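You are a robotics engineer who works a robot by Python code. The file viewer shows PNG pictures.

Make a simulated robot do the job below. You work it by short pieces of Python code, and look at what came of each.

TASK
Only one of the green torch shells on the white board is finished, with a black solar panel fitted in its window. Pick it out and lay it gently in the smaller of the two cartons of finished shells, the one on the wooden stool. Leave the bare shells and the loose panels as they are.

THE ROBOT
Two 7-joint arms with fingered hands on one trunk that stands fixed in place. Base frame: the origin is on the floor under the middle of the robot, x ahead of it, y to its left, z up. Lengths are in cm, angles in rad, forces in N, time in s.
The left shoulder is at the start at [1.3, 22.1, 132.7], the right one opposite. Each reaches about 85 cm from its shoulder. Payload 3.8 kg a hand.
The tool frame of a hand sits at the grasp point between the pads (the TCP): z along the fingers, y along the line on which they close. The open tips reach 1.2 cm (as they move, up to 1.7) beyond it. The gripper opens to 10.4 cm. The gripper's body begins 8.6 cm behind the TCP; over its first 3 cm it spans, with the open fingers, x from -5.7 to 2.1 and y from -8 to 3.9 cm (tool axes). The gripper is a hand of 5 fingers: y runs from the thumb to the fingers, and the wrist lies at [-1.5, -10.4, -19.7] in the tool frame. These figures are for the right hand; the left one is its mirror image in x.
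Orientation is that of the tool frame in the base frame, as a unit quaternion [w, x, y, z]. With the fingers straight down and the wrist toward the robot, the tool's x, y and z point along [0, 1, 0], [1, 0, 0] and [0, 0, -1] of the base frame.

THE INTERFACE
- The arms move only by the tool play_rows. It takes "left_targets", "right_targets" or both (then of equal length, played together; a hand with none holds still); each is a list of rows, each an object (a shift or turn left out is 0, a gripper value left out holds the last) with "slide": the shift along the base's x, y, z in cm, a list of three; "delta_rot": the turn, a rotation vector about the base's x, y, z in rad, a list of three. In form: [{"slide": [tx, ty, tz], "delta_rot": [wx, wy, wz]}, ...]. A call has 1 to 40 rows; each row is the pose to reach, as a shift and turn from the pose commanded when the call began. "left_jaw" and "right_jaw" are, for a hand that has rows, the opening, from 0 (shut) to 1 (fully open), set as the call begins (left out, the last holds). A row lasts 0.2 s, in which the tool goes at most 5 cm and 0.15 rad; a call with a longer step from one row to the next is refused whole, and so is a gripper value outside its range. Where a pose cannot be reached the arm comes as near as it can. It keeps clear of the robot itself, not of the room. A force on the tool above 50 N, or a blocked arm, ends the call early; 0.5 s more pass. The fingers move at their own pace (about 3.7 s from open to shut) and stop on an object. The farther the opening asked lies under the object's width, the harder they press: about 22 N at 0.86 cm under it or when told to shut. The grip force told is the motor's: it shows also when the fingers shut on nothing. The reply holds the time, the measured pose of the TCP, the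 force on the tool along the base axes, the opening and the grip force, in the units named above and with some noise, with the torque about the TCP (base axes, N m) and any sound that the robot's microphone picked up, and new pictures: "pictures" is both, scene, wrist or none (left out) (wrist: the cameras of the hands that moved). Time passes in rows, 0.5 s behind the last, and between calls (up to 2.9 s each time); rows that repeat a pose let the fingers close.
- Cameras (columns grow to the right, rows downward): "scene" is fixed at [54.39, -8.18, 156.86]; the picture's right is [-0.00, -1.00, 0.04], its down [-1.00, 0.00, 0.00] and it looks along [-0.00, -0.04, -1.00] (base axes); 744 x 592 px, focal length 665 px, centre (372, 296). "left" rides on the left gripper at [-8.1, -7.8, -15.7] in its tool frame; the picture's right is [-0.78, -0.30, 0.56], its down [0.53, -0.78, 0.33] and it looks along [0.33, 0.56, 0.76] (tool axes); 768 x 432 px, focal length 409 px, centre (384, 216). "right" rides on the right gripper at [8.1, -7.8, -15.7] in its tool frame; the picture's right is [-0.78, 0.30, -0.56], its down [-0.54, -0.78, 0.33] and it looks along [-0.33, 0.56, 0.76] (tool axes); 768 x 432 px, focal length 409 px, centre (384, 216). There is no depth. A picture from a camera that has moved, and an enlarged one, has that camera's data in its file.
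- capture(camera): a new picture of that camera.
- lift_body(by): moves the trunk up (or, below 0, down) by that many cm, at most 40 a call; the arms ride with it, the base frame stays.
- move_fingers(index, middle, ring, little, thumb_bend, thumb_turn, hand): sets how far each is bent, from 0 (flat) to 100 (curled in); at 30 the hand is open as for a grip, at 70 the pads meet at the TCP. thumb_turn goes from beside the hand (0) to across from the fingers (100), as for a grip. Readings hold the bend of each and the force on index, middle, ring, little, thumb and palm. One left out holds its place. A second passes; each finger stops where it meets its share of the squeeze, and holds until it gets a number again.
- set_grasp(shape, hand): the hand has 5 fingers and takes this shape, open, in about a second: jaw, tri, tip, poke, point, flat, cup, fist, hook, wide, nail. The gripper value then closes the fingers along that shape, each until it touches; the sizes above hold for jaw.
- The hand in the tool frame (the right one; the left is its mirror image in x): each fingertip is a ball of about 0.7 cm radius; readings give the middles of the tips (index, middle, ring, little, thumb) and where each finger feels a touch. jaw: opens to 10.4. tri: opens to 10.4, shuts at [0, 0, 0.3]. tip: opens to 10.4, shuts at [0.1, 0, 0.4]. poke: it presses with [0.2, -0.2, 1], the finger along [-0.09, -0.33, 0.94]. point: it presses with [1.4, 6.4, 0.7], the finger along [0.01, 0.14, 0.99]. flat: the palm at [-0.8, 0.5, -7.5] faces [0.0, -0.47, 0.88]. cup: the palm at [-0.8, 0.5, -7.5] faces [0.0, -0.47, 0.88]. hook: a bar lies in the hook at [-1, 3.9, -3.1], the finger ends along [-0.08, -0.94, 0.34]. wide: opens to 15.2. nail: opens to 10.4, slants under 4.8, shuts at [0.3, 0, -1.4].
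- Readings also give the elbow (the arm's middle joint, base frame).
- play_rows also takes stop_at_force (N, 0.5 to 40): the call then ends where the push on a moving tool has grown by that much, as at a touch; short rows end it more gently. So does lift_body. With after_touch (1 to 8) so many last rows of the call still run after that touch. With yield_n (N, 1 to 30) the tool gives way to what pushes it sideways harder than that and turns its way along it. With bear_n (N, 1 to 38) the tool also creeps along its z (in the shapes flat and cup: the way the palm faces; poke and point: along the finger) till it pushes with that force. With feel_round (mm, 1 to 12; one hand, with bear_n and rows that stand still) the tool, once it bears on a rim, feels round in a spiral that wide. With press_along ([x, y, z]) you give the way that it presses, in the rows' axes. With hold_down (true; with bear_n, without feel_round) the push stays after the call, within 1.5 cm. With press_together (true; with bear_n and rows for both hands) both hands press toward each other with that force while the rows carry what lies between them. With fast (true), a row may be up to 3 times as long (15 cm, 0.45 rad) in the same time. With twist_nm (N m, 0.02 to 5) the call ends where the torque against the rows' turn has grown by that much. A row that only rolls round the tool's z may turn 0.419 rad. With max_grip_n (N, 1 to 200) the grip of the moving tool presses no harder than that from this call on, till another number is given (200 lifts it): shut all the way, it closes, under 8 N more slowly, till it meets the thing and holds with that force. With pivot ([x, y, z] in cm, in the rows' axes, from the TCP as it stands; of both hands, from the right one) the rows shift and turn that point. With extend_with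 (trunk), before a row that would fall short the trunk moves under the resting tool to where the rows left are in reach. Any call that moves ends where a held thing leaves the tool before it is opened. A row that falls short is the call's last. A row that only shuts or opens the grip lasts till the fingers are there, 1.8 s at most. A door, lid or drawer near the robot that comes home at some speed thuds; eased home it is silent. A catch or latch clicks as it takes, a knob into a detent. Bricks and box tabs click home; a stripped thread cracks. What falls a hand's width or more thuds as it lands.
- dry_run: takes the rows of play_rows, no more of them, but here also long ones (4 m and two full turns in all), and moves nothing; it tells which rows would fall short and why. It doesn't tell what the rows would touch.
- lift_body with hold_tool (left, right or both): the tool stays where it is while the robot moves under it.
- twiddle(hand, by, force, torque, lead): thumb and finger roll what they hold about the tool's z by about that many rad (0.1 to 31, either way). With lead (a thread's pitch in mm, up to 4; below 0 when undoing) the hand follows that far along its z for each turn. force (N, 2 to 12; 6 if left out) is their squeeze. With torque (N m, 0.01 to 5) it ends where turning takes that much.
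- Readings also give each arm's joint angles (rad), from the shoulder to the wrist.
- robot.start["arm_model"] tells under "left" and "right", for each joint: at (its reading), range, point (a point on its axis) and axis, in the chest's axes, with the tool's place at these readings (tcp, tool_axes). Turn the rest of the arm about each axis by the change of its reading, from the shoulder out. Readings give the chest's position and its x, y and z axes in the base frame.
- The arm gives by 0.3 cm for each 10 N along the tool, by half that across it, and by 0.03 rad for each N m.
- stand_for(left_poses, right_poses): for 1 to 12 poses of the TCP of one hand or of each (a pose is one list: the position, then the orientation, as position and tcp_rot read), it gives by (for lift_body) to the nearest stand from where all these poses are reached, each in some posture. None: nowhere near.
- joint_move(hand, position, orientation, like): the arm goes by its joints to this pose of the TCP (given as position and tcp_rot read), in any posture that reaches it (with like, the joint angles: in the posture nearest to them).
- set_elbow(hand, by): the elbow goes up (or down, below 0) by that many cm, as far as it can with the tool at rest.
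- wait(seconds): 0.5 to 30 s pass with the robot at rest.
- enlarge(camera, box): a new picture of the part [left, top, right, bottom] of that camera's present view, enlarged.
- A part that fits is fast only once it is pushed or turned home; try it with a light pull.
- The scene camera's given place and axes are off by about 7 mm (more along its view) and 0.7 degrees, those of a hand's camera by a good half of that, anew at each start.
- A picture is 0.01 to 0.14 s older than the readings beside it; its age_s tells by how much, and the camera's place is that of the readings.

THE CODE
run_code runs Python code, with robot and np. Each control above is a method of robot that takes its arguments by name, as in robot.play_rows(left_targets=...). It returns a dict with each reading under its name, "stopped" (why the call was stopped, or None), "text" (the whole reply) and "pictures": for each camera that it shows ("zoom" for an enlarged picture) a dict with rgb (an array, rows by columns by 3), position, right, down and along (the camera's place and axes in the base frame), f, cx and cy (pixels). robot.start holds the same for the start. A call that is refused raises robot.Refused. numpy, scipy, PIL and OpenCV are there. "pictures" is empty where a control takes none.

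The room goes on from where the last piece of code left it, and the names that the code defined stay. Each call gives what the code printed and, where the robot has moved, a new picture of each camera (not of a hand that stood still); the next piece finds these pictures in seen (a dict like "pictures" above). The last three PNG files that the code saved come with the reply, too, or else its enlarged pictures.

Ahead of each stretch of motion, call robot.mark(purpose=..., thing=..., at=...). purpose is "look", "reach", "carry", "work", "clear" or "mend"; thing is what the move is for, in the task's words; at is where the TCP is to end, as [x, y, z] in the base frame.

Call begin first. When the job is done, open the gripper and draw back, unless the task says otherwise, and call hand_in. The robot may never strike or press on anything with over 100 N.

Request:
begin()

```text
The code runs in /workdir/runs/start0.
time: 0.0
left_position: [55.35, 8.91, 97.88]
left_tcp_rot: [0.0, 0.707, 0.707, 0.0]
left_wrist_force: [-0.6, -0.4, -0.5]
left_wrist_torque: [0.01, -0.02, 0.0]
left_opening: 10.35
left_grasp_force: 0.0
left_shape: jaw
left_bend: [30.0, 30.0, 30.0, 30.0, 30.0, 97.0]
left_finger forces: [0.0, 0.0, 0.0, 0.0, 0.0, 0.1]
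left_fingertips: [[-0.58, 5.8, 0.3], [1.05, 5.91, 0.51], [2.84, 6.02, 0.01], [4.24, 5.75, -1.92], [-0.05, -5.92, 0.16]]
left_joint angles: [0.583, 0.298, -0.649, 1.593, 0.195, -1.356, 0.642]
left_elbow: [18.55, 29.07, 110.44]
right_position: [37.75, -37.05, 92.21]
right_tcp_rot: [0.0, 0.707, 0.707, 0.001]
right_wrist_force: [0.4, 0.4, 0.4]
right_wrist_torque: [0.02, -0.02, 0.01]
right_opening: 10.36
right_grasp_force: 0.0
right_shape: jaw
right_bend: [30.0, 30.0, 30.0, 30.0, 30.0, 97.0]
right_finger forces: [0.0, 0.1, 0.0, 0.1, 0.1, 0.0]
right_fingertips: [[0.64, 5.79, 0.36], [-1.2, 5.98, 0.43], [-2.76, 5.9, 0.0], [-4.32, 5.79, -1.93], [0.03, -5.89, 0.21]]
right_joint angles: [-0.717, 1.614, 0.035, 2.066, 0.466, -0.536, 1.208]
right_elbow: [4.67, -51.32, 131.68]
trunk travel left (down, up): [-39.7, 6.0]
chest position: [-2.7, -0.2, 132.73]
chest axes: [[1.0, -0.0002, -0.0095], [0.0002, 1.0, 0.0022], [0.0095, -0.0022, 1.0]]
at 0 s; pictures: scene, right, left
```

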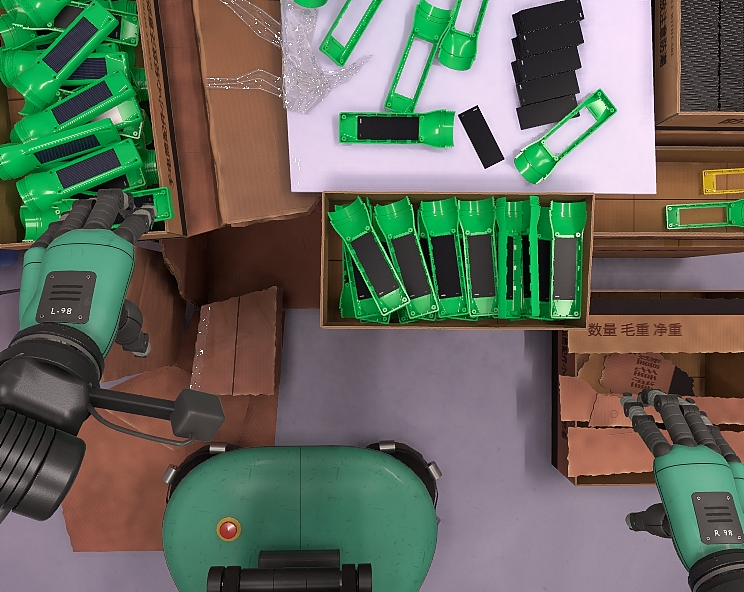

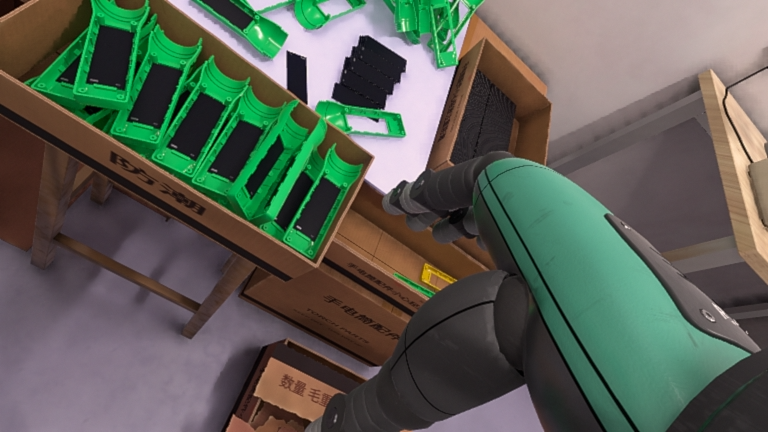

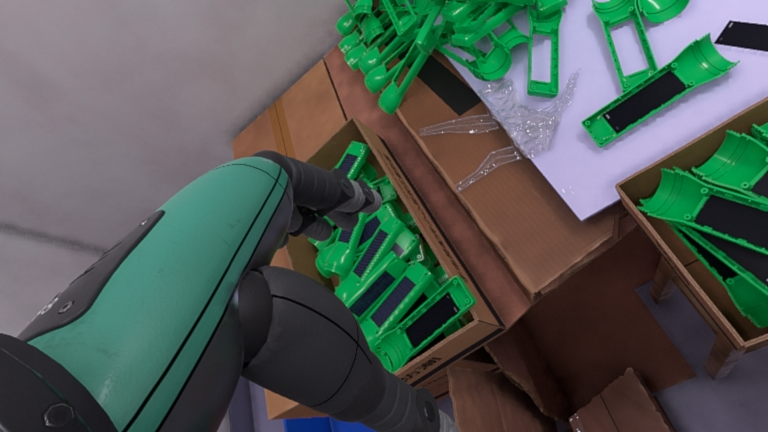

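```python
from PIL import Image
import json
S=robot.start
print(S.keys())
for k,p in S['pictures'].items():
    print(k,{a:b for a,b in p.items() if a!='rgb'})
print(S['arm_model'])
z=robot.enlarge(camera='scene',box=[320,70,520,200])
z2=robot.enlarge(camera='scene',box=[310,170,610,350])
z3=robot.enlarge(camera='left',box=[560,10,768,170])
```

```text
dict_keys(['stopped', 'text', 'time', 'left_position', 'left_tcp_rot', 'left_wrist_force', 'left_wrist_torque', 'left_opening', 'left_grasp_force', 'left_shape', 'left_bend', 'left_finger forces', 'left_fingertips', 'left_joint angles', 'left_elbow', 'right_position', 'right_tcp_rot', 'right_wrist_force', 'right_wrist_torque', 'right_opening', 'right_grasp_force', 'right_shape', 'right_bend', 'right_finger forces', 'right_fingertips', 'right_joint angles', 'right_elbow', 'trunk travel left (down, up)', 'chest position', 'chest axes', 'pictures', 'arm_model'])
scene {'position': array([ 54.39,  -8.18, 156.86]), 'right': array([-2.00e-04, -9.99e-01,  4.37e-02]), 'down': array([-1.0e+00,  3.0e-04,  2.9e-03]), 'along': array([-0.0029, -0.0437, -0.999 ]), 'f': 665.2, 'cx': 372.0, 'cy': 296.0, 'age_s': 0.071}
right {'position': array([ 29.68, -28.74, 108.09]), 'right': array([ 0.2955, -0.7771,  0.5556]), 'down': array([-0.7768, -0.534 , -0.3338]), 'along': array([ 0.5562, -0.333 , -0.7615]), 'f': 409.2, 'cx': 384.0, 'cy': 216.0, 'age_s': 0.03}
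left {'position': array([ 47.44,   0.8 , 113.67]), 'right': array([-0.2951, -0.7751, -0.5587]), 'down': array([-0.7768,  0.5351, -0.3321]), 'along': array([ 0.5564,  0.336 , -0.76  ]), 'f': 409.2, 'cx': 384.0, 'cy': 216.0, 'age_s': 0.046}
{'left': {'at': [0.58311, 0.29845, -0.64926, 1.59401, 0.19548, -1.35595, 0.64228], 'range': [[-1.15192, 2.96706], [-0.40143, 2.56563], [-2.56563, 2.56563], [0.03491, 2.51327], [-2.86234, 2.86234], [-2.00713, 2.00713], [-3.00197, 3.00197]], 'point': [[4.14, 15.5, -0.03], [4.14, 22.4, -0.05], [8.75, 24.96, -7.05], [21.74, 29.22, -22.52], [31.23, 23.92, -21.62], [47.97, 10.9, -14.72], [51.32, 10.88, -19.09]], 'axis': [[0.0, -1.0, 0.0022], [0.8353, 0.0012, 0.5498], [-0.5255, -0.2922, 0.799], [-0.3764, -0.7624, -0.5263], [-0.7506, 0.584, -0.3092], [-0.4747, -0.8021, -0.3624], [-0.6091, 0.0021, 0.7931]], 'slides': [False, False, False, False, False, False, False], 'tcp': [58.59, 9.34, -34.35], 'tool_axes': [[-0.0005, 1.0, -0.0031], [1.0, 0.0005, 0.0092], [0.0092, -0.0031, -1.0]]}, 'right': {'at': [-0.71733, 1.61478, 0.03456, 2.06664, 0.46565, -0.53529, 1.2069], 'range': [[-1.15192, 2.96706], [-0.40143, 2.56563], [-2.56563, 2.56563], [0.03491, 2.51327], [-2.86234, 2.86234], [-2.00713, 2.00713], [-3.00197, 3.00197]], 'point': [[4.14, -14.92, 0.03], [4.14, -21.82, 0.05], [4.39, -30.57, 0.36], [7.28, -50.99, -0.79], [15.45, -48.6, -7.6], [30.35, -38.0, -20.36], [33.71, -38.01, -24.72]], 'axis': [[0.0, -1.0, 0.0022], [-0.7528, 0.0015, 0.6582], [0.0289, -0.999, 0.0352], [0.6311, 0.0456, 0.7744], [0.6681, 0.4753, -0.5725], [0.7409, -0.3538, 0.5709], [0.6097, -0.002, -0.7926]], 'slides': [False, False, False, False, False, False, False], 'tcp': [40.99, -36.55, -39.99], 'tool_axes': [[-0.0006, 1.0, -0.0029], [1.0, 0.0006, 0.01], [0.01, -0.0029, -0.9999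]]}}
at 0 s; pictures: 002_zoom.png, 003_zoom.png, 004_zoom.png
```

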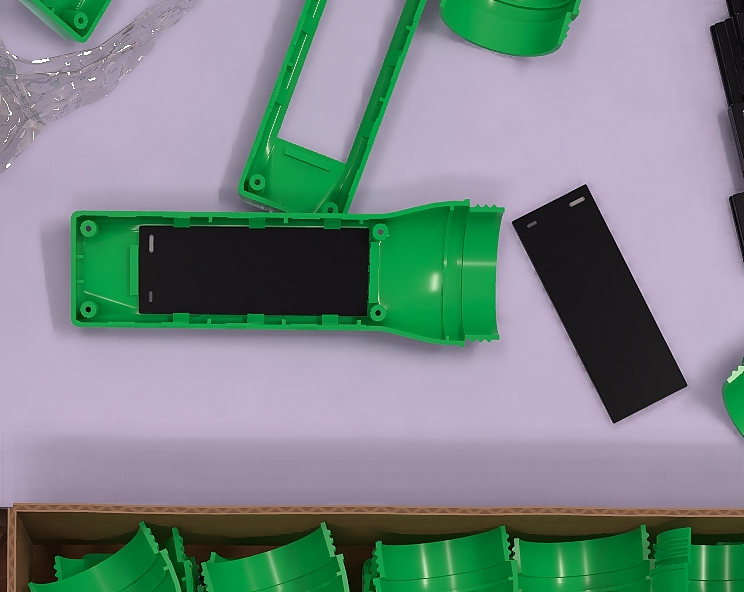

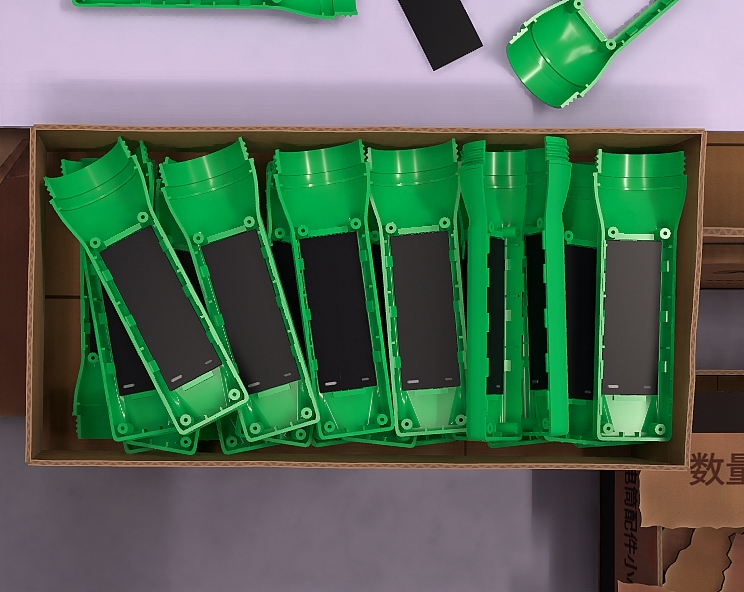

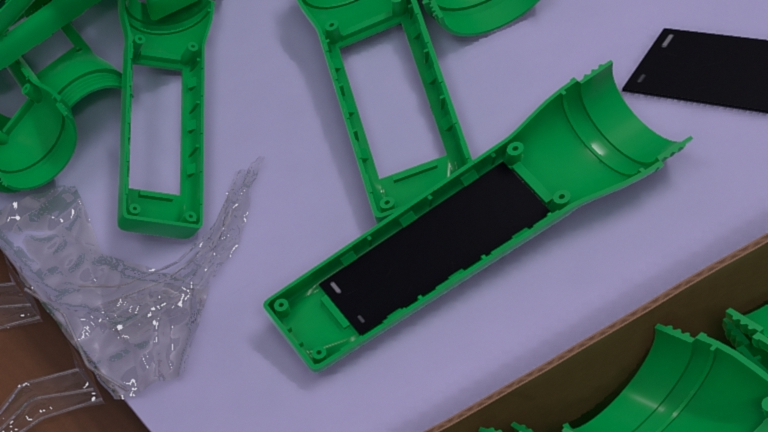

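```python
def P(r): 
    d=r['pictures']; return d[list(d.keys())[0]]
Zs1,Zs2,Zl1=P(z),P(z2),P(z3)
for p in (Zs1,Zs2,Zl1): print({a:b for a,b in p.items() if a!='rgb'},p['rgb'].shape)
Zr1=P(robot.enlarge(camera='right',box=[170,0,430,146]))
Zr2=P(robot.enlarge(camera='right',box=[0,0,400,290]))
Zl2=P(robot.enlarge(camera='left',box=[560,80,768,370]))
for p in (Zr1,Zr2,Zl2): print({a:b for a,b in p.items() if a!='rgb'},p['rgb'].shape)
```

```text
{'position': array([ 54.39,  -8.18, 156.86]), 'right': array([-2.00e-04, -9.99e-01,  4.37e-02]), 'down': array([-1.0e+00,  3.0e-04,  2.9e-03]), 'along': array([-0.0029, -0.0437, -0.999 ]), 'f': 2474.5, 'cx': 193.4, 'cy': 894.9, 'age_s': 0.071} (592, 744, 3)
{'position': array([ 54.39,  -8.18, 156.86]), 'right': array([-2.00e-04, -9.99e-01,  4.37e-02]), 'down': array([-1.0e+00,  3.0e-04,  2.9e-03]), 'along': array([-0.0029, -0.0437, -0.999 ]), 'f': 1649.7, 'cx': 153.8, 'cy': 385.3, 'age_s': 0.071} (592, 744, 3)
{'position': array([ 47.44,   0.8 , 113.67]), 'right': array([-0.2951, -0.7751, -0.5587]), 'down': array([-0.7768,  0.5351, -0.3321]), 'along': array([ 0.5564,  0.336 , -0.76  ]), 'f': 1104.8, 'cx': -268.8, 'cy': 556.2, 'age_s': 0.046} (432, 768, 3)
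{'position': array([ 29.68, -28.74, 108.09]), 'right': array([ 0.2955, -0.7771,  0.5556]), 'down': array([-0.7768, -0.534 , -0.3338]), 'along': array([ 0.5562, -0.333 , -0.7615]), 'f': 1208.7, 'cx': 632.1, 'cy': 638.0, 'age_s': 0.03} (432, 768, 3)
{'position': array([ 29.68, -28.74, 108.09]), 'right': array([ 0.2955, -0.7771,  0.5556]), 'down': array([-0.7768, -0.534 , -0.3338]), 'along': array([ 0.5562, -0.333 , -0.7615]), 'f': 609.5, 'cx': 572.0, 'cy': 321.8, 'age_s': 0.03} (432, 768, 3)
{'position': array([ 47.44,   0.8 , 113.67]), 'right': array([-0.2951, -0.7751, -0.5587]), 'down': array([-0.7768,  0.5351, -0.3321]), 'along': array([ 0.5564,  0.336 , -0.76  ]), 'f': 609.5, 'cx': 196.0, 'cy': 202.6, 'age_s': 0.046} (432, 768, 3)
at 0 s; pictures: 005_zoom.png, 006_zoom.png, 007_zoom.png
```

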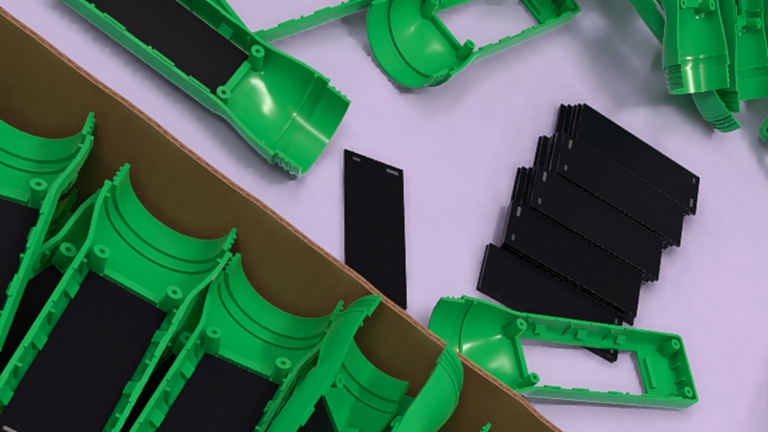

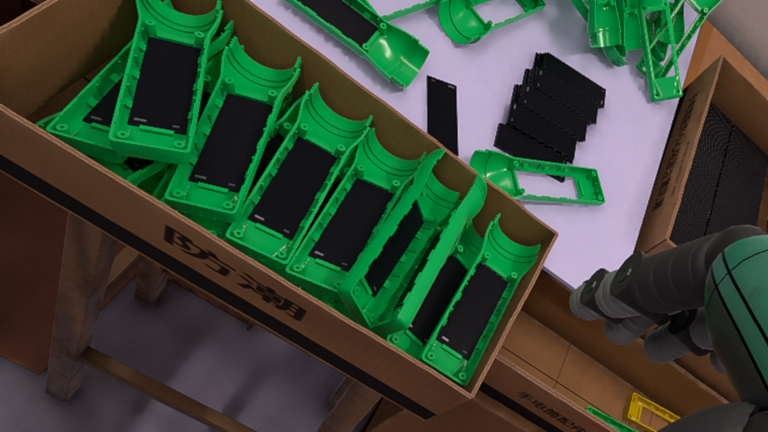

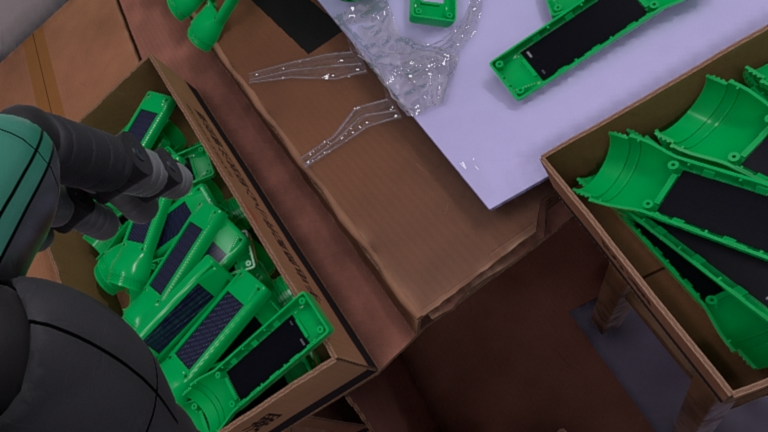

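```python
def ray(p,uv):
    d=np.array(p['along'])+np.array(p['right'])*(uv[0]-p['cx'])/p['f']+np.array(p['down'])*(uv[1]-p['cy'])/p['f']
    return np.array(p['position'],float),d/np.linalg.norm(d)
def tri(*obs):
    A=np.zeros((3,3));b=np.zeros(3);rs=[ray(p,uv) for p,uv in obs]
    for o,d in rs:
        M=np.eye(3)-np.outer(d,d);A+=M;b+=M@o
    x=np.linalg.solve(A,b)
    return x.round(2),[round(float(np.linalg.norm(np.cross(x-o,d))),2) for o,d in rs]
def onz(p,uv,z):
    o,d=ray(p,uv);return (o+d*(z-o[2])/d[2]).round(2)
def proj(p,x):
    v=np.array(x)-p['position'];zz=v@p['along']
    return np.array([p['cx']+p['f']*(v@p['right'])/zz,p['cy']+p['f']*(v@p['down'])/zz])
print('boss tail far',tri((Zs1,(88,228)),(Zl1,(281,305))))
print('boss tail near',tri((Zs1,(88,310)),(Zl1,(319,355))))
print('boss head far',tri((Zs1,(380,232)),(Zl1,(515,149)),(Zr1,(257,52))))
print('boss head near',tri((Zs1,(378,313)),(Zl1,(562,196)),(Zr1,(222,94))))
print('head far',tri((Zs1,(503,208)),(Zl1,(611,62)),(Zr1,(350,101))))
print('head near',tri((Zs1,(499,339)),(Zl1,(691,138)),(Zr1,(298,176))))
print('tail far',tri((Zs1,(72,212)),(Zl1,(264,303))))
print('tail near',tri((Zs1,(72,326)),(Zl1,(313,371))))
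print('loose panel c1',tri((Zs1,(512,221)),(Zl1,(623,90)),(Zr1,(345,150))))
print('loose panel c2',tri((Zs1,(586,184)),(Zl1,(664,28)),(Zr1,(403,169))))
print('panel in shell',tri((Zs1,(139,226)),(Zl1,(320,285))),tri((Zs1,(139,313)),(Zl1,(360,335))))
print('bare boss',tri((Zs1,(257,182)),(Zl1,(386,202))))
sc=S['pictures']['scene'];L0=S['pictures']['left'];R0=S['pictures']['right']
print('board corner',tri((sc,(291,192)),(Zl2,(490,209))))
print('carton far-left',tri((Zs2,(31,125)),(Zl2,(542,157))))
print('carton near-left',tri((Zs2,(26,464)),(Zl2,(728,405))))
print('carton far-right',tri((Zs2,(706,129)),(Zr2,(557,232))))
print('carton near-right',tri((Zs2,(689,470)),(Zr2,(472,397))))
```

```text
boss tail far (array([79.94, -8.49, 60.49]), [0.21, 0.21])
boss tail near (array([77.  , -8.48, 59.41]), [0.21, 0.21])
boss head far (array([ 78.97, -19.27,  62.87]), [0.42, 0.4, 0.31])
boss head near (array([ 76.03, -19.27,  62.19]), [0.44, 0.38, 0.36])
head far (array([ 79.79, -23.9 ,  63.35]), [0.44, 0.45, 0.31])
head near (array([ 75.22, -24.02,  61.8 ]), [0.39, 0.32, 0.36])
tail far (array([80.49, -7.9 , 60.67]), [0.25, 0.25])
tail near (array([76.36, -7.83, 59.48]), [0.18, 0.18])
loose panel c1 (array([ 80.15, -24.81,  60.21]), [0.43, 0.45, 0.31])
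loose panel c2 (array([ 81.64, -27.67,  60.31]), [0.42, 0.42, 0.32])
panel in shell (array([ 80.24, -10.52,  59.62]), [0.26, 0.26]) (array([ 77.  , -10.5 ,  58.95]), [0.22, 0.22])
bare boss (array([ 81.92, -15.09,  60.03]), [0.22, 0.22])
board corner (array([69.38, -0.73, 58.11]), [0.23, 0.23])
carton far-left (array([68.46, -5.64, 64.62]), [0.33, 0.33])
carton near-left (array([49.3 , -5.17, 62.45]), [0.36, 0.36])
carton far-right (array([ 68.43, -42.78,  65.83]), [0.33, 0.33])
carton near-right (array([ 49.33, -41.94,  65.64]), [0.3, 0.3])
at 0 s; pictures: none, as the robot has not moved
```

```python
Zs3=P(robot.enlarge(camera='scene',box=[320,190,480,330]))
Zr3=P(robot.enlarge(camera='right',box=[20,0,280,200]))
Zr4=P(robot.enlarge(camera='right',box=[150,70,390,280]))
from scipy.spatial.transform import Rotation as Rot
R_down=np.array([[0,1,0],[1,0,0],[0,0,-1]],float).T
def quat(R):
    q=Rot.from_matrix(R).as_quat(); return [float(q[3]),float(q[0]),float(q[1]),float(q[2])]
def rz(a): return Rot.from_rotvec([0,0,a]).as_matrix()
def ry(a): return Rot.from_rotvec([0,a,0]).as_matrix()
def rx(a): return Rot.from_rotvec([a,0,0]).as_matrix()
for h in ('left','right'):
    for nm,ps in dict(g=[[78.3,-11.5,60.5]+quat(R_down)],gp=[[78.3,-11.5,60.5]+quat(R_down),[56,-22,65]+quat(R_down)],gp90=[[78.3,-11.5,60.5]+quat(R_down),[55,-24,65]+quat(rz(np.pi/2)@R_down)]).items():
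        r=robot.stand_for(**{h+'_poses':ps}); print(h,nm,r.get('text'))
```

```text
left g by: None
left gp by: None
left gp90 by: None
right g by: None
right gp by: None
right gp90 by: None
at 0 s; pictures: scene, 008_zoom.png, 009_zoom.png, 010_zoom.png
```

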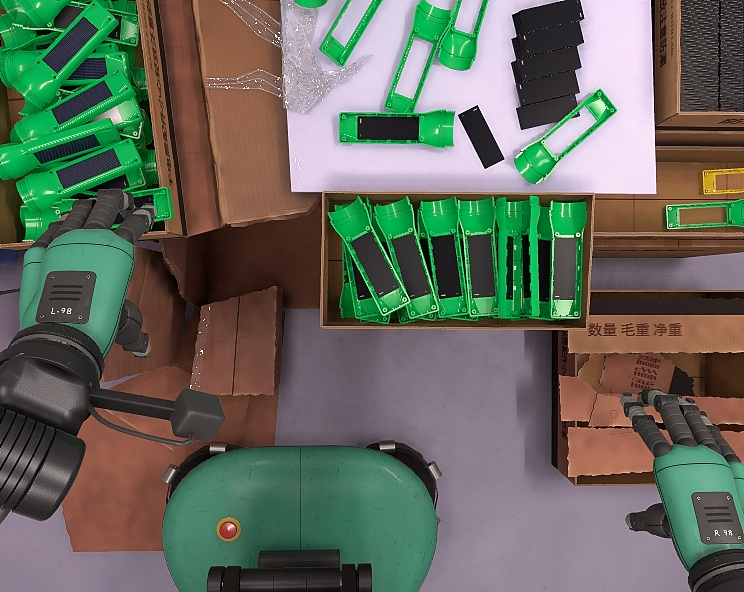

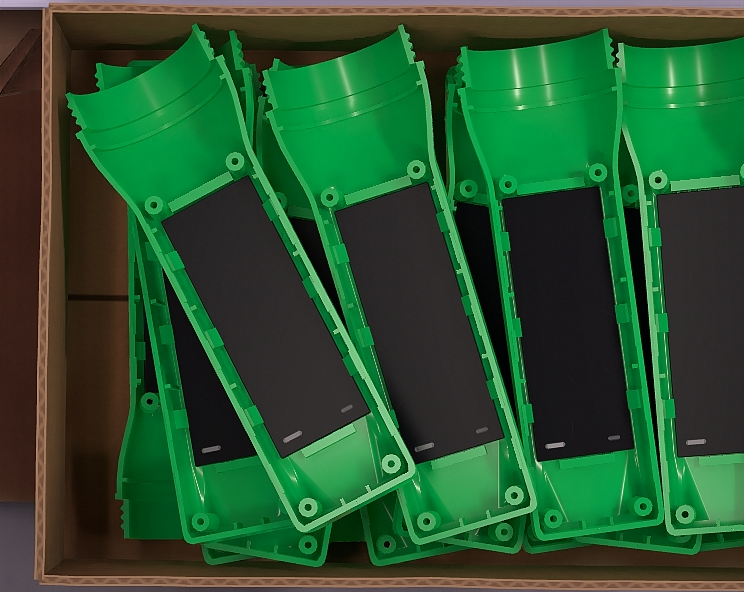

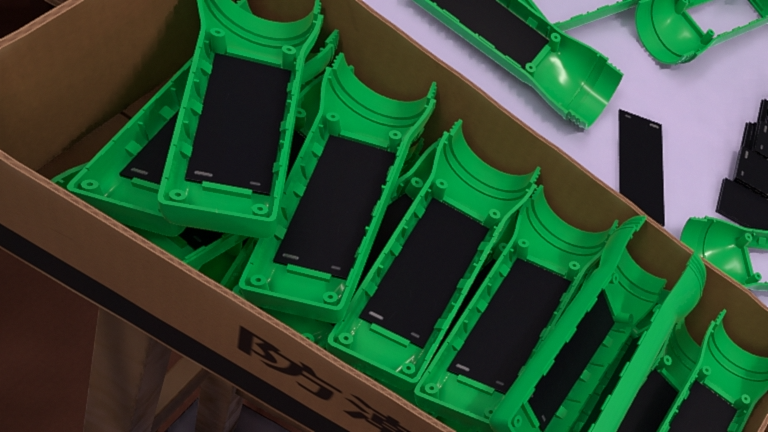

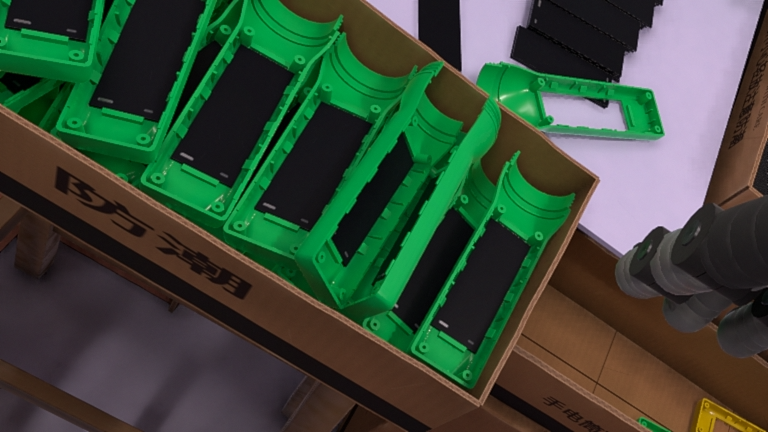

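```python
print(quat(R_down))
for h in ('left','right'):
    for x in (55,65,72,75,78.3):
        out=[]
        for t in (0,10,20,30,45):
            r=robot.stand_for(**{h+'_poses':[[x,-11.5,60.5]+quat(ry(-np.radians(t))@R_down)]}); out.append((t,r.get('by')))
        print(h,x,out)
print(r)
```

```text
[0.0, 0.7071067811865475, 0.7071067811865475, 0.0]
left 55 [(0, -30.0), (10, -30.0), (20, -30.0), (30, -30.0), (45, None)]
left 65 [(0, -30.0), (10, -30.0), (20, -30.0), (30, -30.0), (45, -30.0)]
left 72 [(0, None), (10, None), (20, None), (30, None), (45, None)]
left 75 [(0, None), (10, None), (20, None), (30, None), (45, None)]
left 78.3 [(0, None), (10, None), (20, None), (30, None), (45, None)]
right 55 [(0, -30.0), (10, -20.0), (20, -20.0), (30, -20.0), (45, -30.0)]
right 65 [(0, -30.0), (10, -30.0), (20, -30.0), (30, -30.0), (45, -30.0)]
right 72 [(0, -30.0), (10, -30.0), (20, -30.0), (30, -30.0), (45, -30.0)]
right 75 [(0, -30.0), (10, -30.0), (20, -30.0), (30, -30.0), (45, -30.0)]
right 78.3 [(0, None), (10, -30.0), (20, -30.0), (30, -30.0), (45, -30.0)]
{'stopped': None, 'text': 'by: -30.0', 'by': -30.0, 'pictures': {}}
at 0 s; pictures: scene
```

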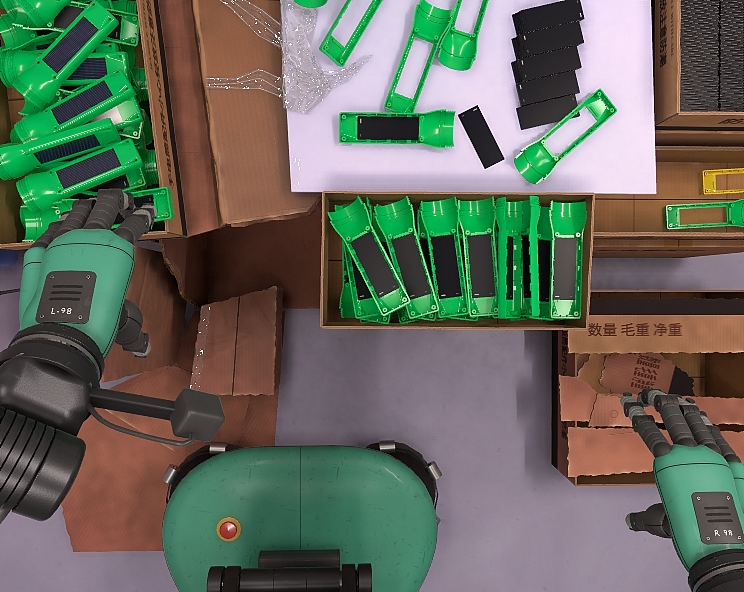

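```python
obs={
'A tailL':[(Zs3,(309,508)),(Zr3,(177,194))],
'A tailR':[(Zs3,(391,463)),(Zr3,(261,210))],
'A headL':[(Zs3,(154,205)),(Zr3,(217,33))],
'A headR':[(Zs3,(235,161)),(Zr3,(288,51))],
'B tailL':[(Zs3,(427,521)),(Zr3,(257,279))],
'B tailR':[(Zs3,(514,495)),(Zr3,(331,298))],
'B headL':[(Zs3,(330,197)),(Zr3,(333,117))],
'B headR':[(Zs3,(416,169)),(Zr3,(395,135))],
'C tailL':[(Zs3,(554,518)),(Zr3,(346,339))],
'C tailR':[(Zs3,(643,506)),(Zr3,(409,369))],
'C headL':[(Zs3,(508,184)),(Zr3,(441,185))],
'C headR':[(Zs3,(597,173)),(Zr3,(495,214))],
'D tailL':[(Zs3,(685,514)),(Zr3,(432,387))],
'D headL':[(Zs3,(658,179)),(Zr3,(524,245))],
'D headR':[(Zs2,(444,223)),(Zr3,(574,266))],
'G tailL':[(Zs2,(609,429)),(Zr4,(421,347))],
'G tailR':[(Zs2,(660,430)),(Zr4,(467,376))],
'G headL':[(Zs2,(613,232)),(Zr4,(501,208))],
'G headR':[(Zs2,(664,233)),(Zr4,(539,236))],
'E top head':[(Zs2,(485,140)),(Zr4,(442,63))],
'F top head':[(Zs2,(546,137)),(Zr4,(490,97))],
'A2 tailL':[(Zs3,(200,521)),(Zr3,(90,185))],
'big carton corner':[(sc,(186,236)),(Zl2,(378,370))],
'cardboard piece':[(sc,(277,287)),(L0,(631,368))],
}
for k,o in obs.items(): print(k,tri(*o))
for t in (3,5,7): print(t,robot.stand_for(right_poses=[[78.3,-11.5,60.5]+quat(ry(-np.radians(t))@R_down)])['by'])
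```

```text
A tailL (array([ 51.98, -13.56,  67.28]), [0.39, 0.39])
A tailR (array([ 53.46, -16.2 ,  67.38]), [0.35, 0.35])
A headL (array([61.82, -8.65, 65.27]), [0.36, 0.36])
A headR (array([ 63.25, -11.27,  65.53]), [0.36, 0.36])
B tailL (array([ 51.51, -17.52,  65.3 ]), [0.41, 0.41])
B tailR (array([ 52.42, -20.35,  65.72]), [0.35, 0.35])
B headL (array([ 62.2 , -14.44,  64.47]), [0.35, 0.35])
B headR (array([ 63.1 , -17.22,  65.08]), [0.33, 0.33])
C tailL (array([ 51.62, -21.81,  64.5 ]), [0.39, 0.39])
C tailR (array([ 52.04, -24.82,  64.36]), [0.35, 0.35])
C headL (array([ 62.69, -20.34,  64.29]), [0.35, 0.35])
C headR (array([ 63.1 , -23.33,  64.35]), [0.3, 0.3])
D tailL (array([ 51.78, -26.18,  64.49]), [0.36, 0.36])
D headL (array([ 62.98, -25.47,  63.68]), [0.31, 0.31])
D headR (array([ 63.18, -28.35,  64.47]), [0.29, 0.29])
G tailL (array([ 51.52, -37.95,  63.59]), [0.4, 0.4])
G tailR (array([ 51.5 , -41.12,  63.36]), [0.27, 0.27])
G headL (array([ 62.8 , -38.16,  63.97]), [0.29, 0.29])
G headR (array([ 62.8 , -41.26,  63.76]), [0.21, 0.21])
E top head (array([ 67.56, -30.09,  66.65]), [0.34, 0.34])
F top head (array([ 67.82, -33.63,  66.43]), [0.26, 0.26])
A2 tailL (array([ 51.48, -10.16,  64.72]), [0.39, 0.39])
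big carton corner (array([63.75, 16.98, 48.52]), [0.08, 0.08])
cardboard piece (array([55.97,  7.23, -1.04]), [0.17, 0.17])
3 None
5 None
7 None
at 0 s; pictures: scene
```

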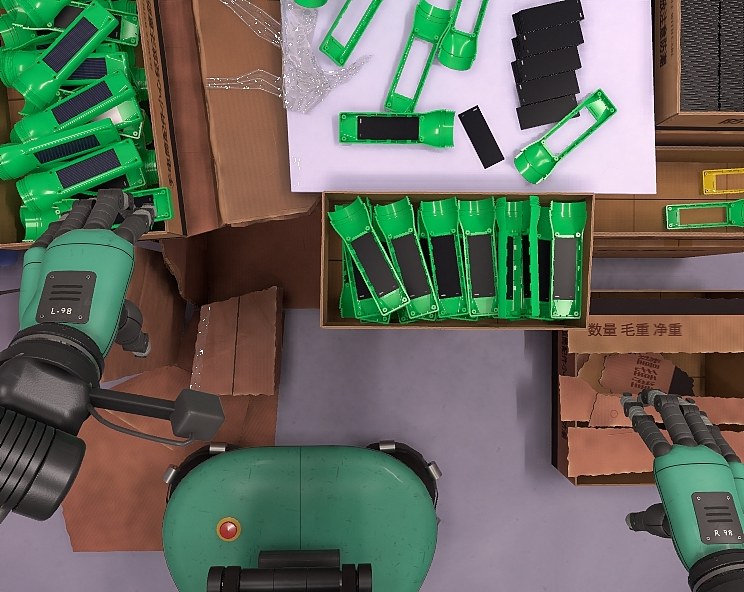

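```python
p0=np.array(S['right_position'])
for t in (0,5,10,15):
    r=robot.dry_run(right_targets=[dict(slide=list(np.array([78.3,-11.7,60.3])-p0),delta_rot=[0,-np.radians(t),0])]); print(t,r['text'])
r=robot.dry_run(right_targets=[dict(slide=list(np.array([62,-20,86])-p0),delta_rot=[0,-np.radians(8),0])]); print(r['text'])
for t in (0,10,15):
    print(t,robot.stand_for(right_poses=[[55,-23,65]+quat(rz(np.radians(98))@ry(-np.radians(t))@R_down)])['by'])

# bundle adjustment with mount errors
from scipy.optimize import least_squares
for p in (Zs1,Zs2,Zs3,sc): p['cam']='scene'
for p in (Zl1,Zl2,L0): p['cam']='left'
for p in (Zr1,Zr2,Zr3,Zr4,R0): p['cam']='right'
OBS={k:list(v) for k,v in obs.items() if k not in('big carton corner','cardboard piece','E top head','F top head')}
OBS.update({
'boss tail far':[(Zs1,(88,228)),(Zl1,(281,305))],
'boss tail near':[(Zs1,(88,310)),(Zl1,(319,355))],
'boss head far':[(Zs1,(380,232)),(Zl1,(515,149)),(Zr1,(257,52))],
'boss head near':[(Zs1,(378,313)),(Zl1,(562,196)),(Zr1,(222,94))],
'head far':[(Zs1,(503,208)),(Zl1,(611,62)),(Zr1,(350,101))],
'head near':[(Zs1,(499,339)),(Zl1,(691,138)),(Zr1,(298,176))],
'tail far':[(Zs1,(72,212)),(Zl1,(264,303))],
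'tail near':[(Zs1,(72,326)),(Zl1,(313,371))],
'lp1':[(Zs1,(512,221)),(Zl1,(623,90)),(Zr1,(345,150))],
'lp2':[(Zs1,(586,184)),(Zl1,(664,28)),(Zr1,(403,169))],
'pan far':[(Zs1,(139,226)),(Zl1,(320,285))],
'pan near':[(Zs1,(139,313)),(Zl1,(360,335))],
'bare boss':[(Zs1,(257,182)),(Zl1,(386,202))],
'board corner':[(sc,(291,192)),(Zl2,(490,209))],
'cFL':[(Zs2,(31,125)),(Zl2,(542,157))],
'cNL':[(Zs2,(26,464)),(Zl2,(728,405))],
'cFR':[(Zs2,(706,129)),(Zr2,(557,232))],
'cNR':[(Zs2,(689,470)),(Zr2,(472,397))],
})
CAMS=['scene','left','right']
def corr(p,c):
    i=CAMS.index(p['cam']); t=c[6*i:6*i+3]; w=c[6*i+3:6*i+6]
    M=np.array([p['right'],p['down'],p['along']]).T
    M2=M@Rot.from_rotvec(w).as_matrix()
    return dict(position=np.array(p['position'])+M@t,right=M2[:,0],down=M2[:,1],along=M2[:,2],f=p['f'],cx=p['cx'],cy=p['cy'],cam=p['cam'])
def BA(OBS,known=[],level=[('cFL','cNL'),('cFL','cFR'),('cFR','cNR'),('lp1','lp2')]):
    ks=list(OBS); X0=np.array([tri(*OBS[k])[0] for k in ks])
    sig=np.array([.6,.6,1.0]+[.010]*3+([.35]*3+[.006]*3)*2)
    def f(v):
        c=v[:18];X=v[18:].reshape(-1,3);r=list(c/sig);cache={}
        def C(p):
            if id(p) not in cache: cache[id(p)]=corr(p,c)
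            return cache[id(p)]
        for k,x in zip(ks,X):
            for p,uv in OBS[k]: r+=list((proj(C(p),x)-uv)/np.hypot(1.0,p['f']*0.001))
        for p,uv,x,s in known: r+=list((proj(C(p),x)-uv)/s)
        for a,b in level: r.append((X[ks.index(a),2]-X[ks.index(b),2])/0.15)
        return np.array(r)
    s=least_squares(f,np.r_[np.zeros(18),X0.ravel()],loss='soft_l1',x_scale=np.r_[sig,np.ones(X0.size)])
    return s.x[:18],dict(zip(ks,s.x[18:].reshape(-1,3).round(2))),s
c,X,s=BA(OBS)
print(c.reshape(3,6).round(3),s.cost)
for k,v in X.items(): print(k,v)
```

```text
0 right hand would fall short: row 1 (row 1: the arm is stretched; short by 25.2 cm and 0.0 rad; the last pose is in reach with the trunk moved by -35.0 cm; with extend_with the robot looks for a place from which the rows are in reach)
right fingertips at the last pose, as now bent (base frame): [[84.1, -10.9, 60.0], [84.2, -12.6, 59.9], [84.2, -14.3, 60.3], [84.0, -15.8, 62.2], [72.4, -11.5, 60.1]]
5 right hand would fall short: row 1 (row 1: the arm is stretched; short by 24.9 cm and 0.035 rad; the last pose is in reach with the trunk moved by -35.0 cm; with extend_with the robot looks for a place from which the rows are in reach)
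right fingertips at the last pose, as now bent (base frame): [[84.1, -10.9, 60.5], [84.3, -12.6, 60.4], [84.2, -14.3, 60.8], [83.9, -15.8, 62.7], [72.5, -11.5, 59.6]]
10 right hand would fall short: row 1 (row 1: the arm is stretched; short by 24.4 cm and 0.07 rad; the last pose is in reach with the trunk moved by -35.0 cm; with extend_with the robot looks for a place from which the rows are in reach)
right fingertips at the last pose, as now bent (base frame): [[84.1, -10.9, 61.0], [84.2, -12.6, 60.9], [84.2, -14.3, 61.3], [83.6, -15.8, 63.1], [72.6, -11.5, 59.1]]
15 right hand would fall short: row 1 (row 1: the arm is stretched; short by 24.0 cm and 0.105 rad; the last pose is in reach with the trunk moved by -35.0 cm; with extend_with the robot looks for a place from which the rows are in reach)
right fingertips at the last pose, as now bent (base frame): [[84.0, -10.9, 61.5], [84.1, -12.6, 61.4], [84.0, -14.3, 61.8], [83.4, -15.8, 63.6], [72.7, -11.5, 58.6]]
every row is in reach
right fingertips at the last pose, as now bent (base frame): [[67.8, -19.2, 86.5], [67.9, -20.9, 86.4], [67.9, -22.6, 86.8], [67.4, -24.1, 88.7], [56.2, -19.8, 85.0]]
0 -30.0
10 -30.0
15 -30.0
[[-0.047  0.421  0.366 -0.004 -0.002  0.002]
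 [-0.139  0.001  0.034  0.001 -0.001  0.002]
 [ 0.12   0.021  0.081 -0.    -0.001 -0.002]] 12.006685924083783
A tailL [ 51.45 -13.56  67.77]
A tailR [ 52.9  -16.19  67.93]
A headL [61.18 -8.71 65.76]
A headR [ 62.57 -11.31  66.05]
B tailL [ 50.94 -17.46  65.89]
B tailR [ 51.83 -20.29  66.38]
B headL [ 61.51 -14.45  65.05]
B headR [ 62.37 -17.21  65.7 ]
C tailL [ 51.03 -21.72  65.21]
C tailR [ 51.43 -24.69  65.16]
C headL [ 61.94 -20.27  64.98]
C headR [ 62.32 -23.23  65.1 ]
D tailL [ 51.16 -26.03  65.33]
D headL [ 62.17 -25.33  64.48]
D headR [ 62.35 -28.16  65.31]
G tailL [ 50.8  -37.45  64.81]
G tailR [ 50.75 -40.55  64.73]
G headL [ 61.88 -37.73  65.03]
G headR [ 61.85 -40.76  64.9 ]
A2 tailL [ 50.97 -10.18  65.17]
boss tail far [78.48 -8.12 62.88]
boss tail near [75.62 -8.1  61.94]
boss head far [ 78.35 -19.11  63.33]
boss head near [ 75.44 -19.11  62.65]
head far [ 79.12 -23.68  63.83]
head near [ 74.66 -23.81  62.21]
tail far [79.01 -7.58 63.04]
tail near [75.   -7.45 62.06]
lp1 [ 79.46 -24.58  60.76]
lp2 [ 80.96 -27.41  60.79]
pan far [ 78.79 -10.1   61.97]
pan near [ 75.64 -10.04  61.42]
bare boss [ 80.49 -14.52  62.19]
board corner [68.1  -0.67 61.41]
cFL [67.44 -5.42 66.85]
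cNL [48.98 -4.7  66.8 ]
cFR [ 67.39 -42.25  66.87]
cNR [ 48.65 -41.35  66.91]
at 0 s; pictures: scene
```

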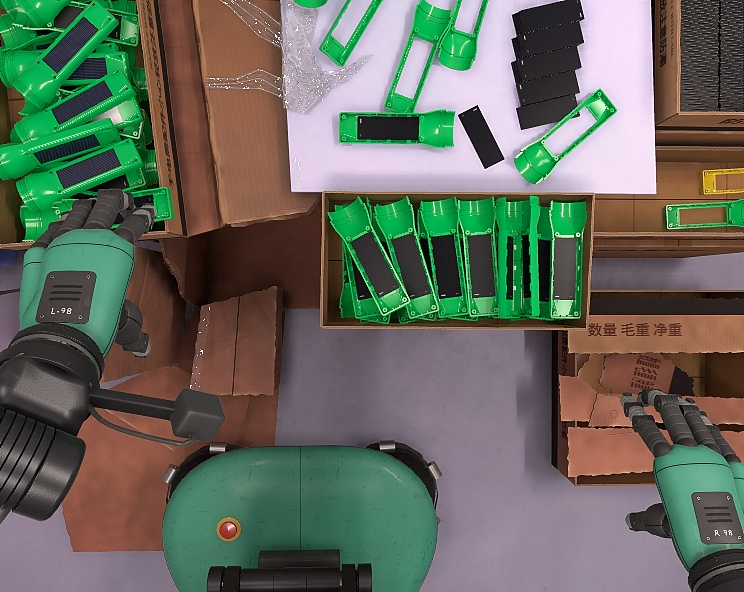

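```python
def Rq(q): return Rot.from_quat([q[1],q[2],q[3],q[0]]).as_matrix()
cmd=dict(p=np.array(S['right_position'],float),R=R_down.copy())
def ease(n): 
    t=np.arange(1,n+1)/n; return 0.5-0.5*np.cos(np.pi*t)
def rows_to(p,R,n,via=None):
    w=Rot.from_matrix(R@cmd['R'].T).as_rotvec(); p=np.array(p,float); out=[]
    for s in ease(n):
        q=cmd['p']+(p-cmd['p'])*s if via is None else (1-s)**2*cmd['p']+2*s*(1-s)*np.array(via)+s*s*p
        out.append(dict(slide=[float(a) for a in q-cmd['p']],delta_rot=[float(a) for a in w*s]))
    return out
def go(p,R,n,via=None,**kw):
    r=robot.play_rows(right_targets=rows_to(p,R,n,via),**kw)
    if r['stopped']: cmd['p']=np.array(r['right_position'],float);cmd['R']=Rq(r['right_tcp_rot'])
    else: cmd['p']=np.array(p,float);cmd['R']=R
    return r
def show(r): print('\n'.join(l for l in r['text'].split('\n') if not l.startswith('left_') or l.startswith('left_position')), '\nstopped:',r['stopped'])
Rg=ry(-np.radians(10))@R_down
robot.mark(purpose='reach',thing='finished green torch shell',at=[77,-11.5,62])
r=robot.set_grasp(shape='tri',hand='right')
r=go([68,-15,91],Rg,14,right_jaw=0.68); show(r)
r1=r
R1=P(robot.capture(camera='right'));R1['cam']='right'
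S1=P(robot.capture(camera='scene'));S1['cam']='scene'
```

```text
time: 4.2
left_position: [55.42, 8.93, 97.81]
right_position: [68.06, -14.93, 90.96]
right_tcp_rot: [0.06, 0.704, 0.705, 0.061]
right_wrist_force: [-0.5, -1.1, -0.6]
right_wrist_torque: [0.04, 0.0, 0.01]
right_opening: 7.25
right_grasp_force: 0.1
right_shape: tri
right_bend: [42.0, 43.0, 95.0, 96.0, 42.0, 99.0]
right_finger forces: [0.1, 0.1, 0.1, 0.0, 0.0, 0.0]
right_fingertips: [[0.88, 4.36, 0.33], [-0.9, 4.17, 0.42], [-2.48, -0.73, -5.52], [-3.6, -0.79, -6.2], [-0.01, -4.23, 0.32]]
right_joint angles: [0.808, 0.22, -0.721, 0.888, 0.229, -0.738, 0.565]
right_elbow: [23.54, -26.72, 114.11]
right joints allow a turn about the tool's z of: [0.873, -0.698]
trunk travel left (down, up): [-39.7, 6.0]
chest position: [-2.55, -0.07, 132.7]
chest axes: [[0.9999, 0.0, -0.0104], [0.0, 1.0, 0.0009], [0.0104, -0.0009, 0.9999]] 
stopped: None
at 4 s; pictures: scene, right
```

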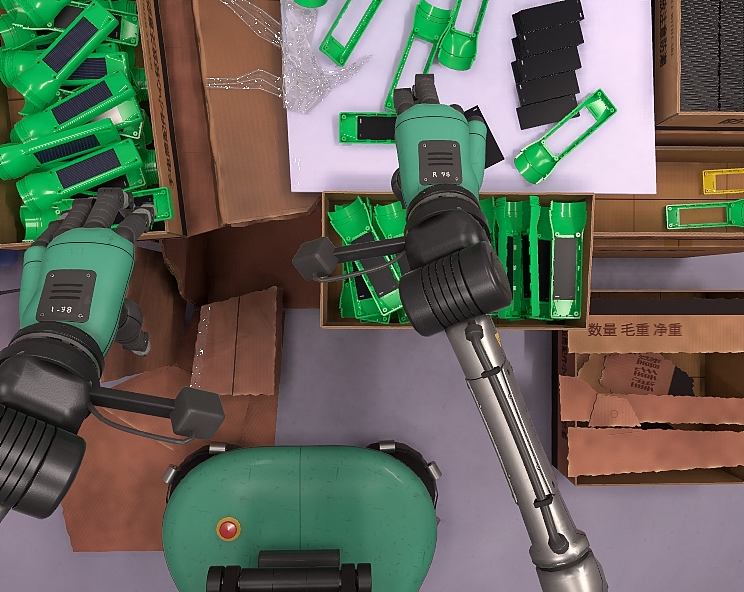

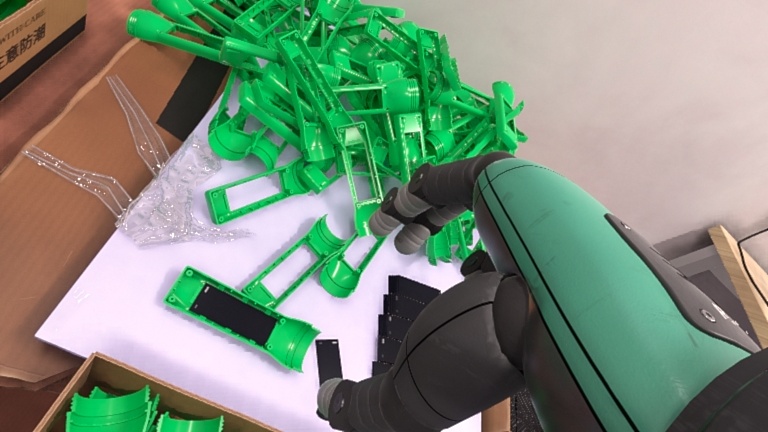

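```python
Zr5=P(robot.enlarge(camera='right',box=[140,250,380,385]));Zr5['cam']='right'
Zr6=P(robot.enlarge(camera='right',box=[120,0,540,236]));Zr6['cam']='right'
for k in ['boss tail far','boss tail near','boss head far','boss head near','head far','head near','tail far','tail near','lp1','lp2','pan far','pan near','bare boss']:
    print(k,proj(corr(Zr5,c),X[k]).round())
for k in ['cFL','board corner']: print(k,proj(corr(R1,c),X[k]).round())
```

```text
boss tail far [153.  61.]
boss tail near [ 96. 145.]
boss head far [450. 215.]
boss head near [409. 296.]
head far [572. 250.]
head near [513. 379.]
tail far [148.  38.]
tail near [ 66. 151.]
lp1 [555. 275.]
lp2 [627. 271.]
pan far [206.  93.]
pan near [150. 178.]
bare boss [347. 113.]
cFL [ 94. 347.]
board corner [ 33. 331.]
at 4 s; pictures: 087_zoom.png, 088_zoom.png
```

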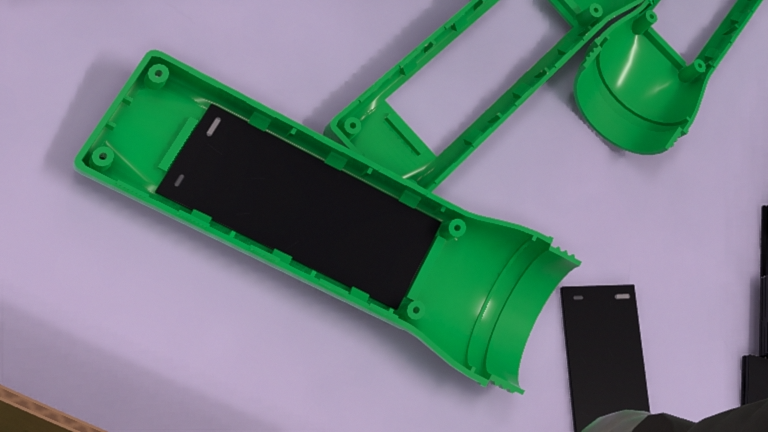

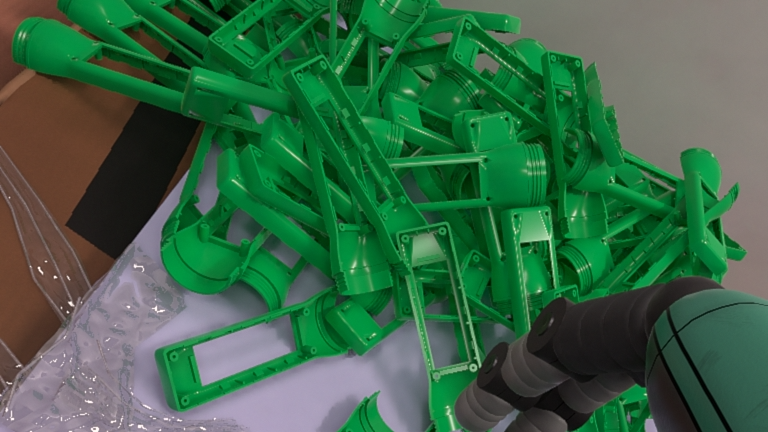

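```python
for k,uv in {'boss tail far':(158,74),'boss tail near':(102,156),'boss head far':(457,228),'boss head near':(416,309),'head far':(580,262),'head near':(521,393),'tail far':(152,50),'tail near':(73,165),'lp1':(561,286),'lp2':(635,285),'pan far':(212,104),'pan near':(156,191),'bare boss':(352,125)}.items(): OBS[k].append((Zr5,uv))
OBS['cFL'].append((R1,(95,352)));OBS['board corner'].append((R1,(34,335)))
robot.mark(purpose='reach',thing='finished green torch shell',at=[77,-11.5,62])
r=robot.lift_body(by=-16); show(r)
r2=r
R2=P(robot.capture(camera='right'));R2['cam']='right'
c,X,s=BA(OBS)
print(c.reshape(3,6).round(3),s.cost)
for k,v in X.items(): print(k,v)
```

```text
time: 6.7
left_position: [55.41, 9.01, 82.09]
right_position: [67.89, -14.76, 75.16]
right_tcp_rot: [0.06, 0.704, 0.705, 0.062]
right_wrist_force: [0.6, 0.2, -0.4]
right_wrist_torque: [-0.01, -0.01, -0.03]
right_opening: 7.25
right_grasp_force: 0.0
right_shape: tri
right_bend: [42.0, 43.0, 95.0, 96.0, 42.0, 99.0]
right_finger forces: [0.0, 0.0, 0.0, 0.0, 0.0, 0.1]
right_fingertips: [[0.88, 4.36, 0.33], [-0.9, 4.17, 0.42], [-2.48, -0.73, -5.52], [-3.6, -0.79, -6.2], [-0.01, -4.23, 0.32]]
right_joint angles: [0.696, 0.143, -0.398, 1.162, 0.045, -0.878, 0.393]
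right_elbow: [22.45, -25.39, 92.7]
trunk travel left (down, up): [-23.7, 22.0]
chest position: [0.58, -0.19, 116.36]
chest axes: [[0.9919, 0.0001, -0.1269], [0.0, 1.0, 0.0007], [0.1269, -0.0007, 0.9919]] 
stopped: None
[[ 0.041  0.413  0.861 -0.006 -0.003  0.004]
 [-0.126 -0.017 -0.071  0.004  0.001  0.004]
 [ 0.036 -0.007  0.053  0.003 -0.001  0.002]] 14.839360251103354
A tailL [ 51.32 -13.55  68.35]
A tailR [ 52.75 -16.15  68.51]
A headL [60.93 -8.77 66.44]
A headR [ 62.29 -11.34  66.73]
B tailL [ 50.81 -17.4   66.51]
B tailR [ 51.68 -20.2   66.99]
B headL [ 61.24 -14.44  65.74]
B headR [ 62.09 -17.16  66.38]
C tailL [ 50.88 -21.61  65.85]
C tailR [ 51.27 -24.54  65.8 ]
C headL [ 61.66 -20.19  65.67]
C headR [ 62.02 -23.11  65.78]
D tailL [ 51.   -25.86  65.97]
D headL [ 61.87 -25.18  65.17]
D headR [ 62.04 -27.97  65.99]
G tailL [ 50.62 -37.12  65.48]
G tailR [ 50.56 -40.17  65.4 ]
G headL [ 61.55 -37.41  65.7 ]
G headR [ 61.51 -40.4   65.58]
A2 tailL [ 50.85 -10.21  65.81]
boss tail far [77.95 -8.22 63.69]
boss tail near [75.18 -8.19 62.76]
boss head far [ 77.8  -19.07  64.15]
boss head near [ 74.96 -19.06  63.45]
head far [ 78.55 -23.57  64.64]
head near [ 74.16 -23.7   63.04]
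tail far [78.46 -7.67 63.9 ]
tail near [74.58 -7.6  62.75]
lp1 [ 78.88 -24.44  61.62]
lp2 [ 80.32 -27.25  61.68]
pan far [ 78.29 -10.17  62.82]
pan near [ 75.18 -10.12  62.22]
bare boss [ 79.92 -14.53  63.  ]
board corner [67.81 -0.82 62.19]
cFL [67.11 -5.5  67.52]
cNL [48.9  -4.75 67.47]
cFR [ 66.98 -41.88  67.53]
cNR [ 48.48 -40.97  67.56]
at 7 s; pictures: scene, right, left
```

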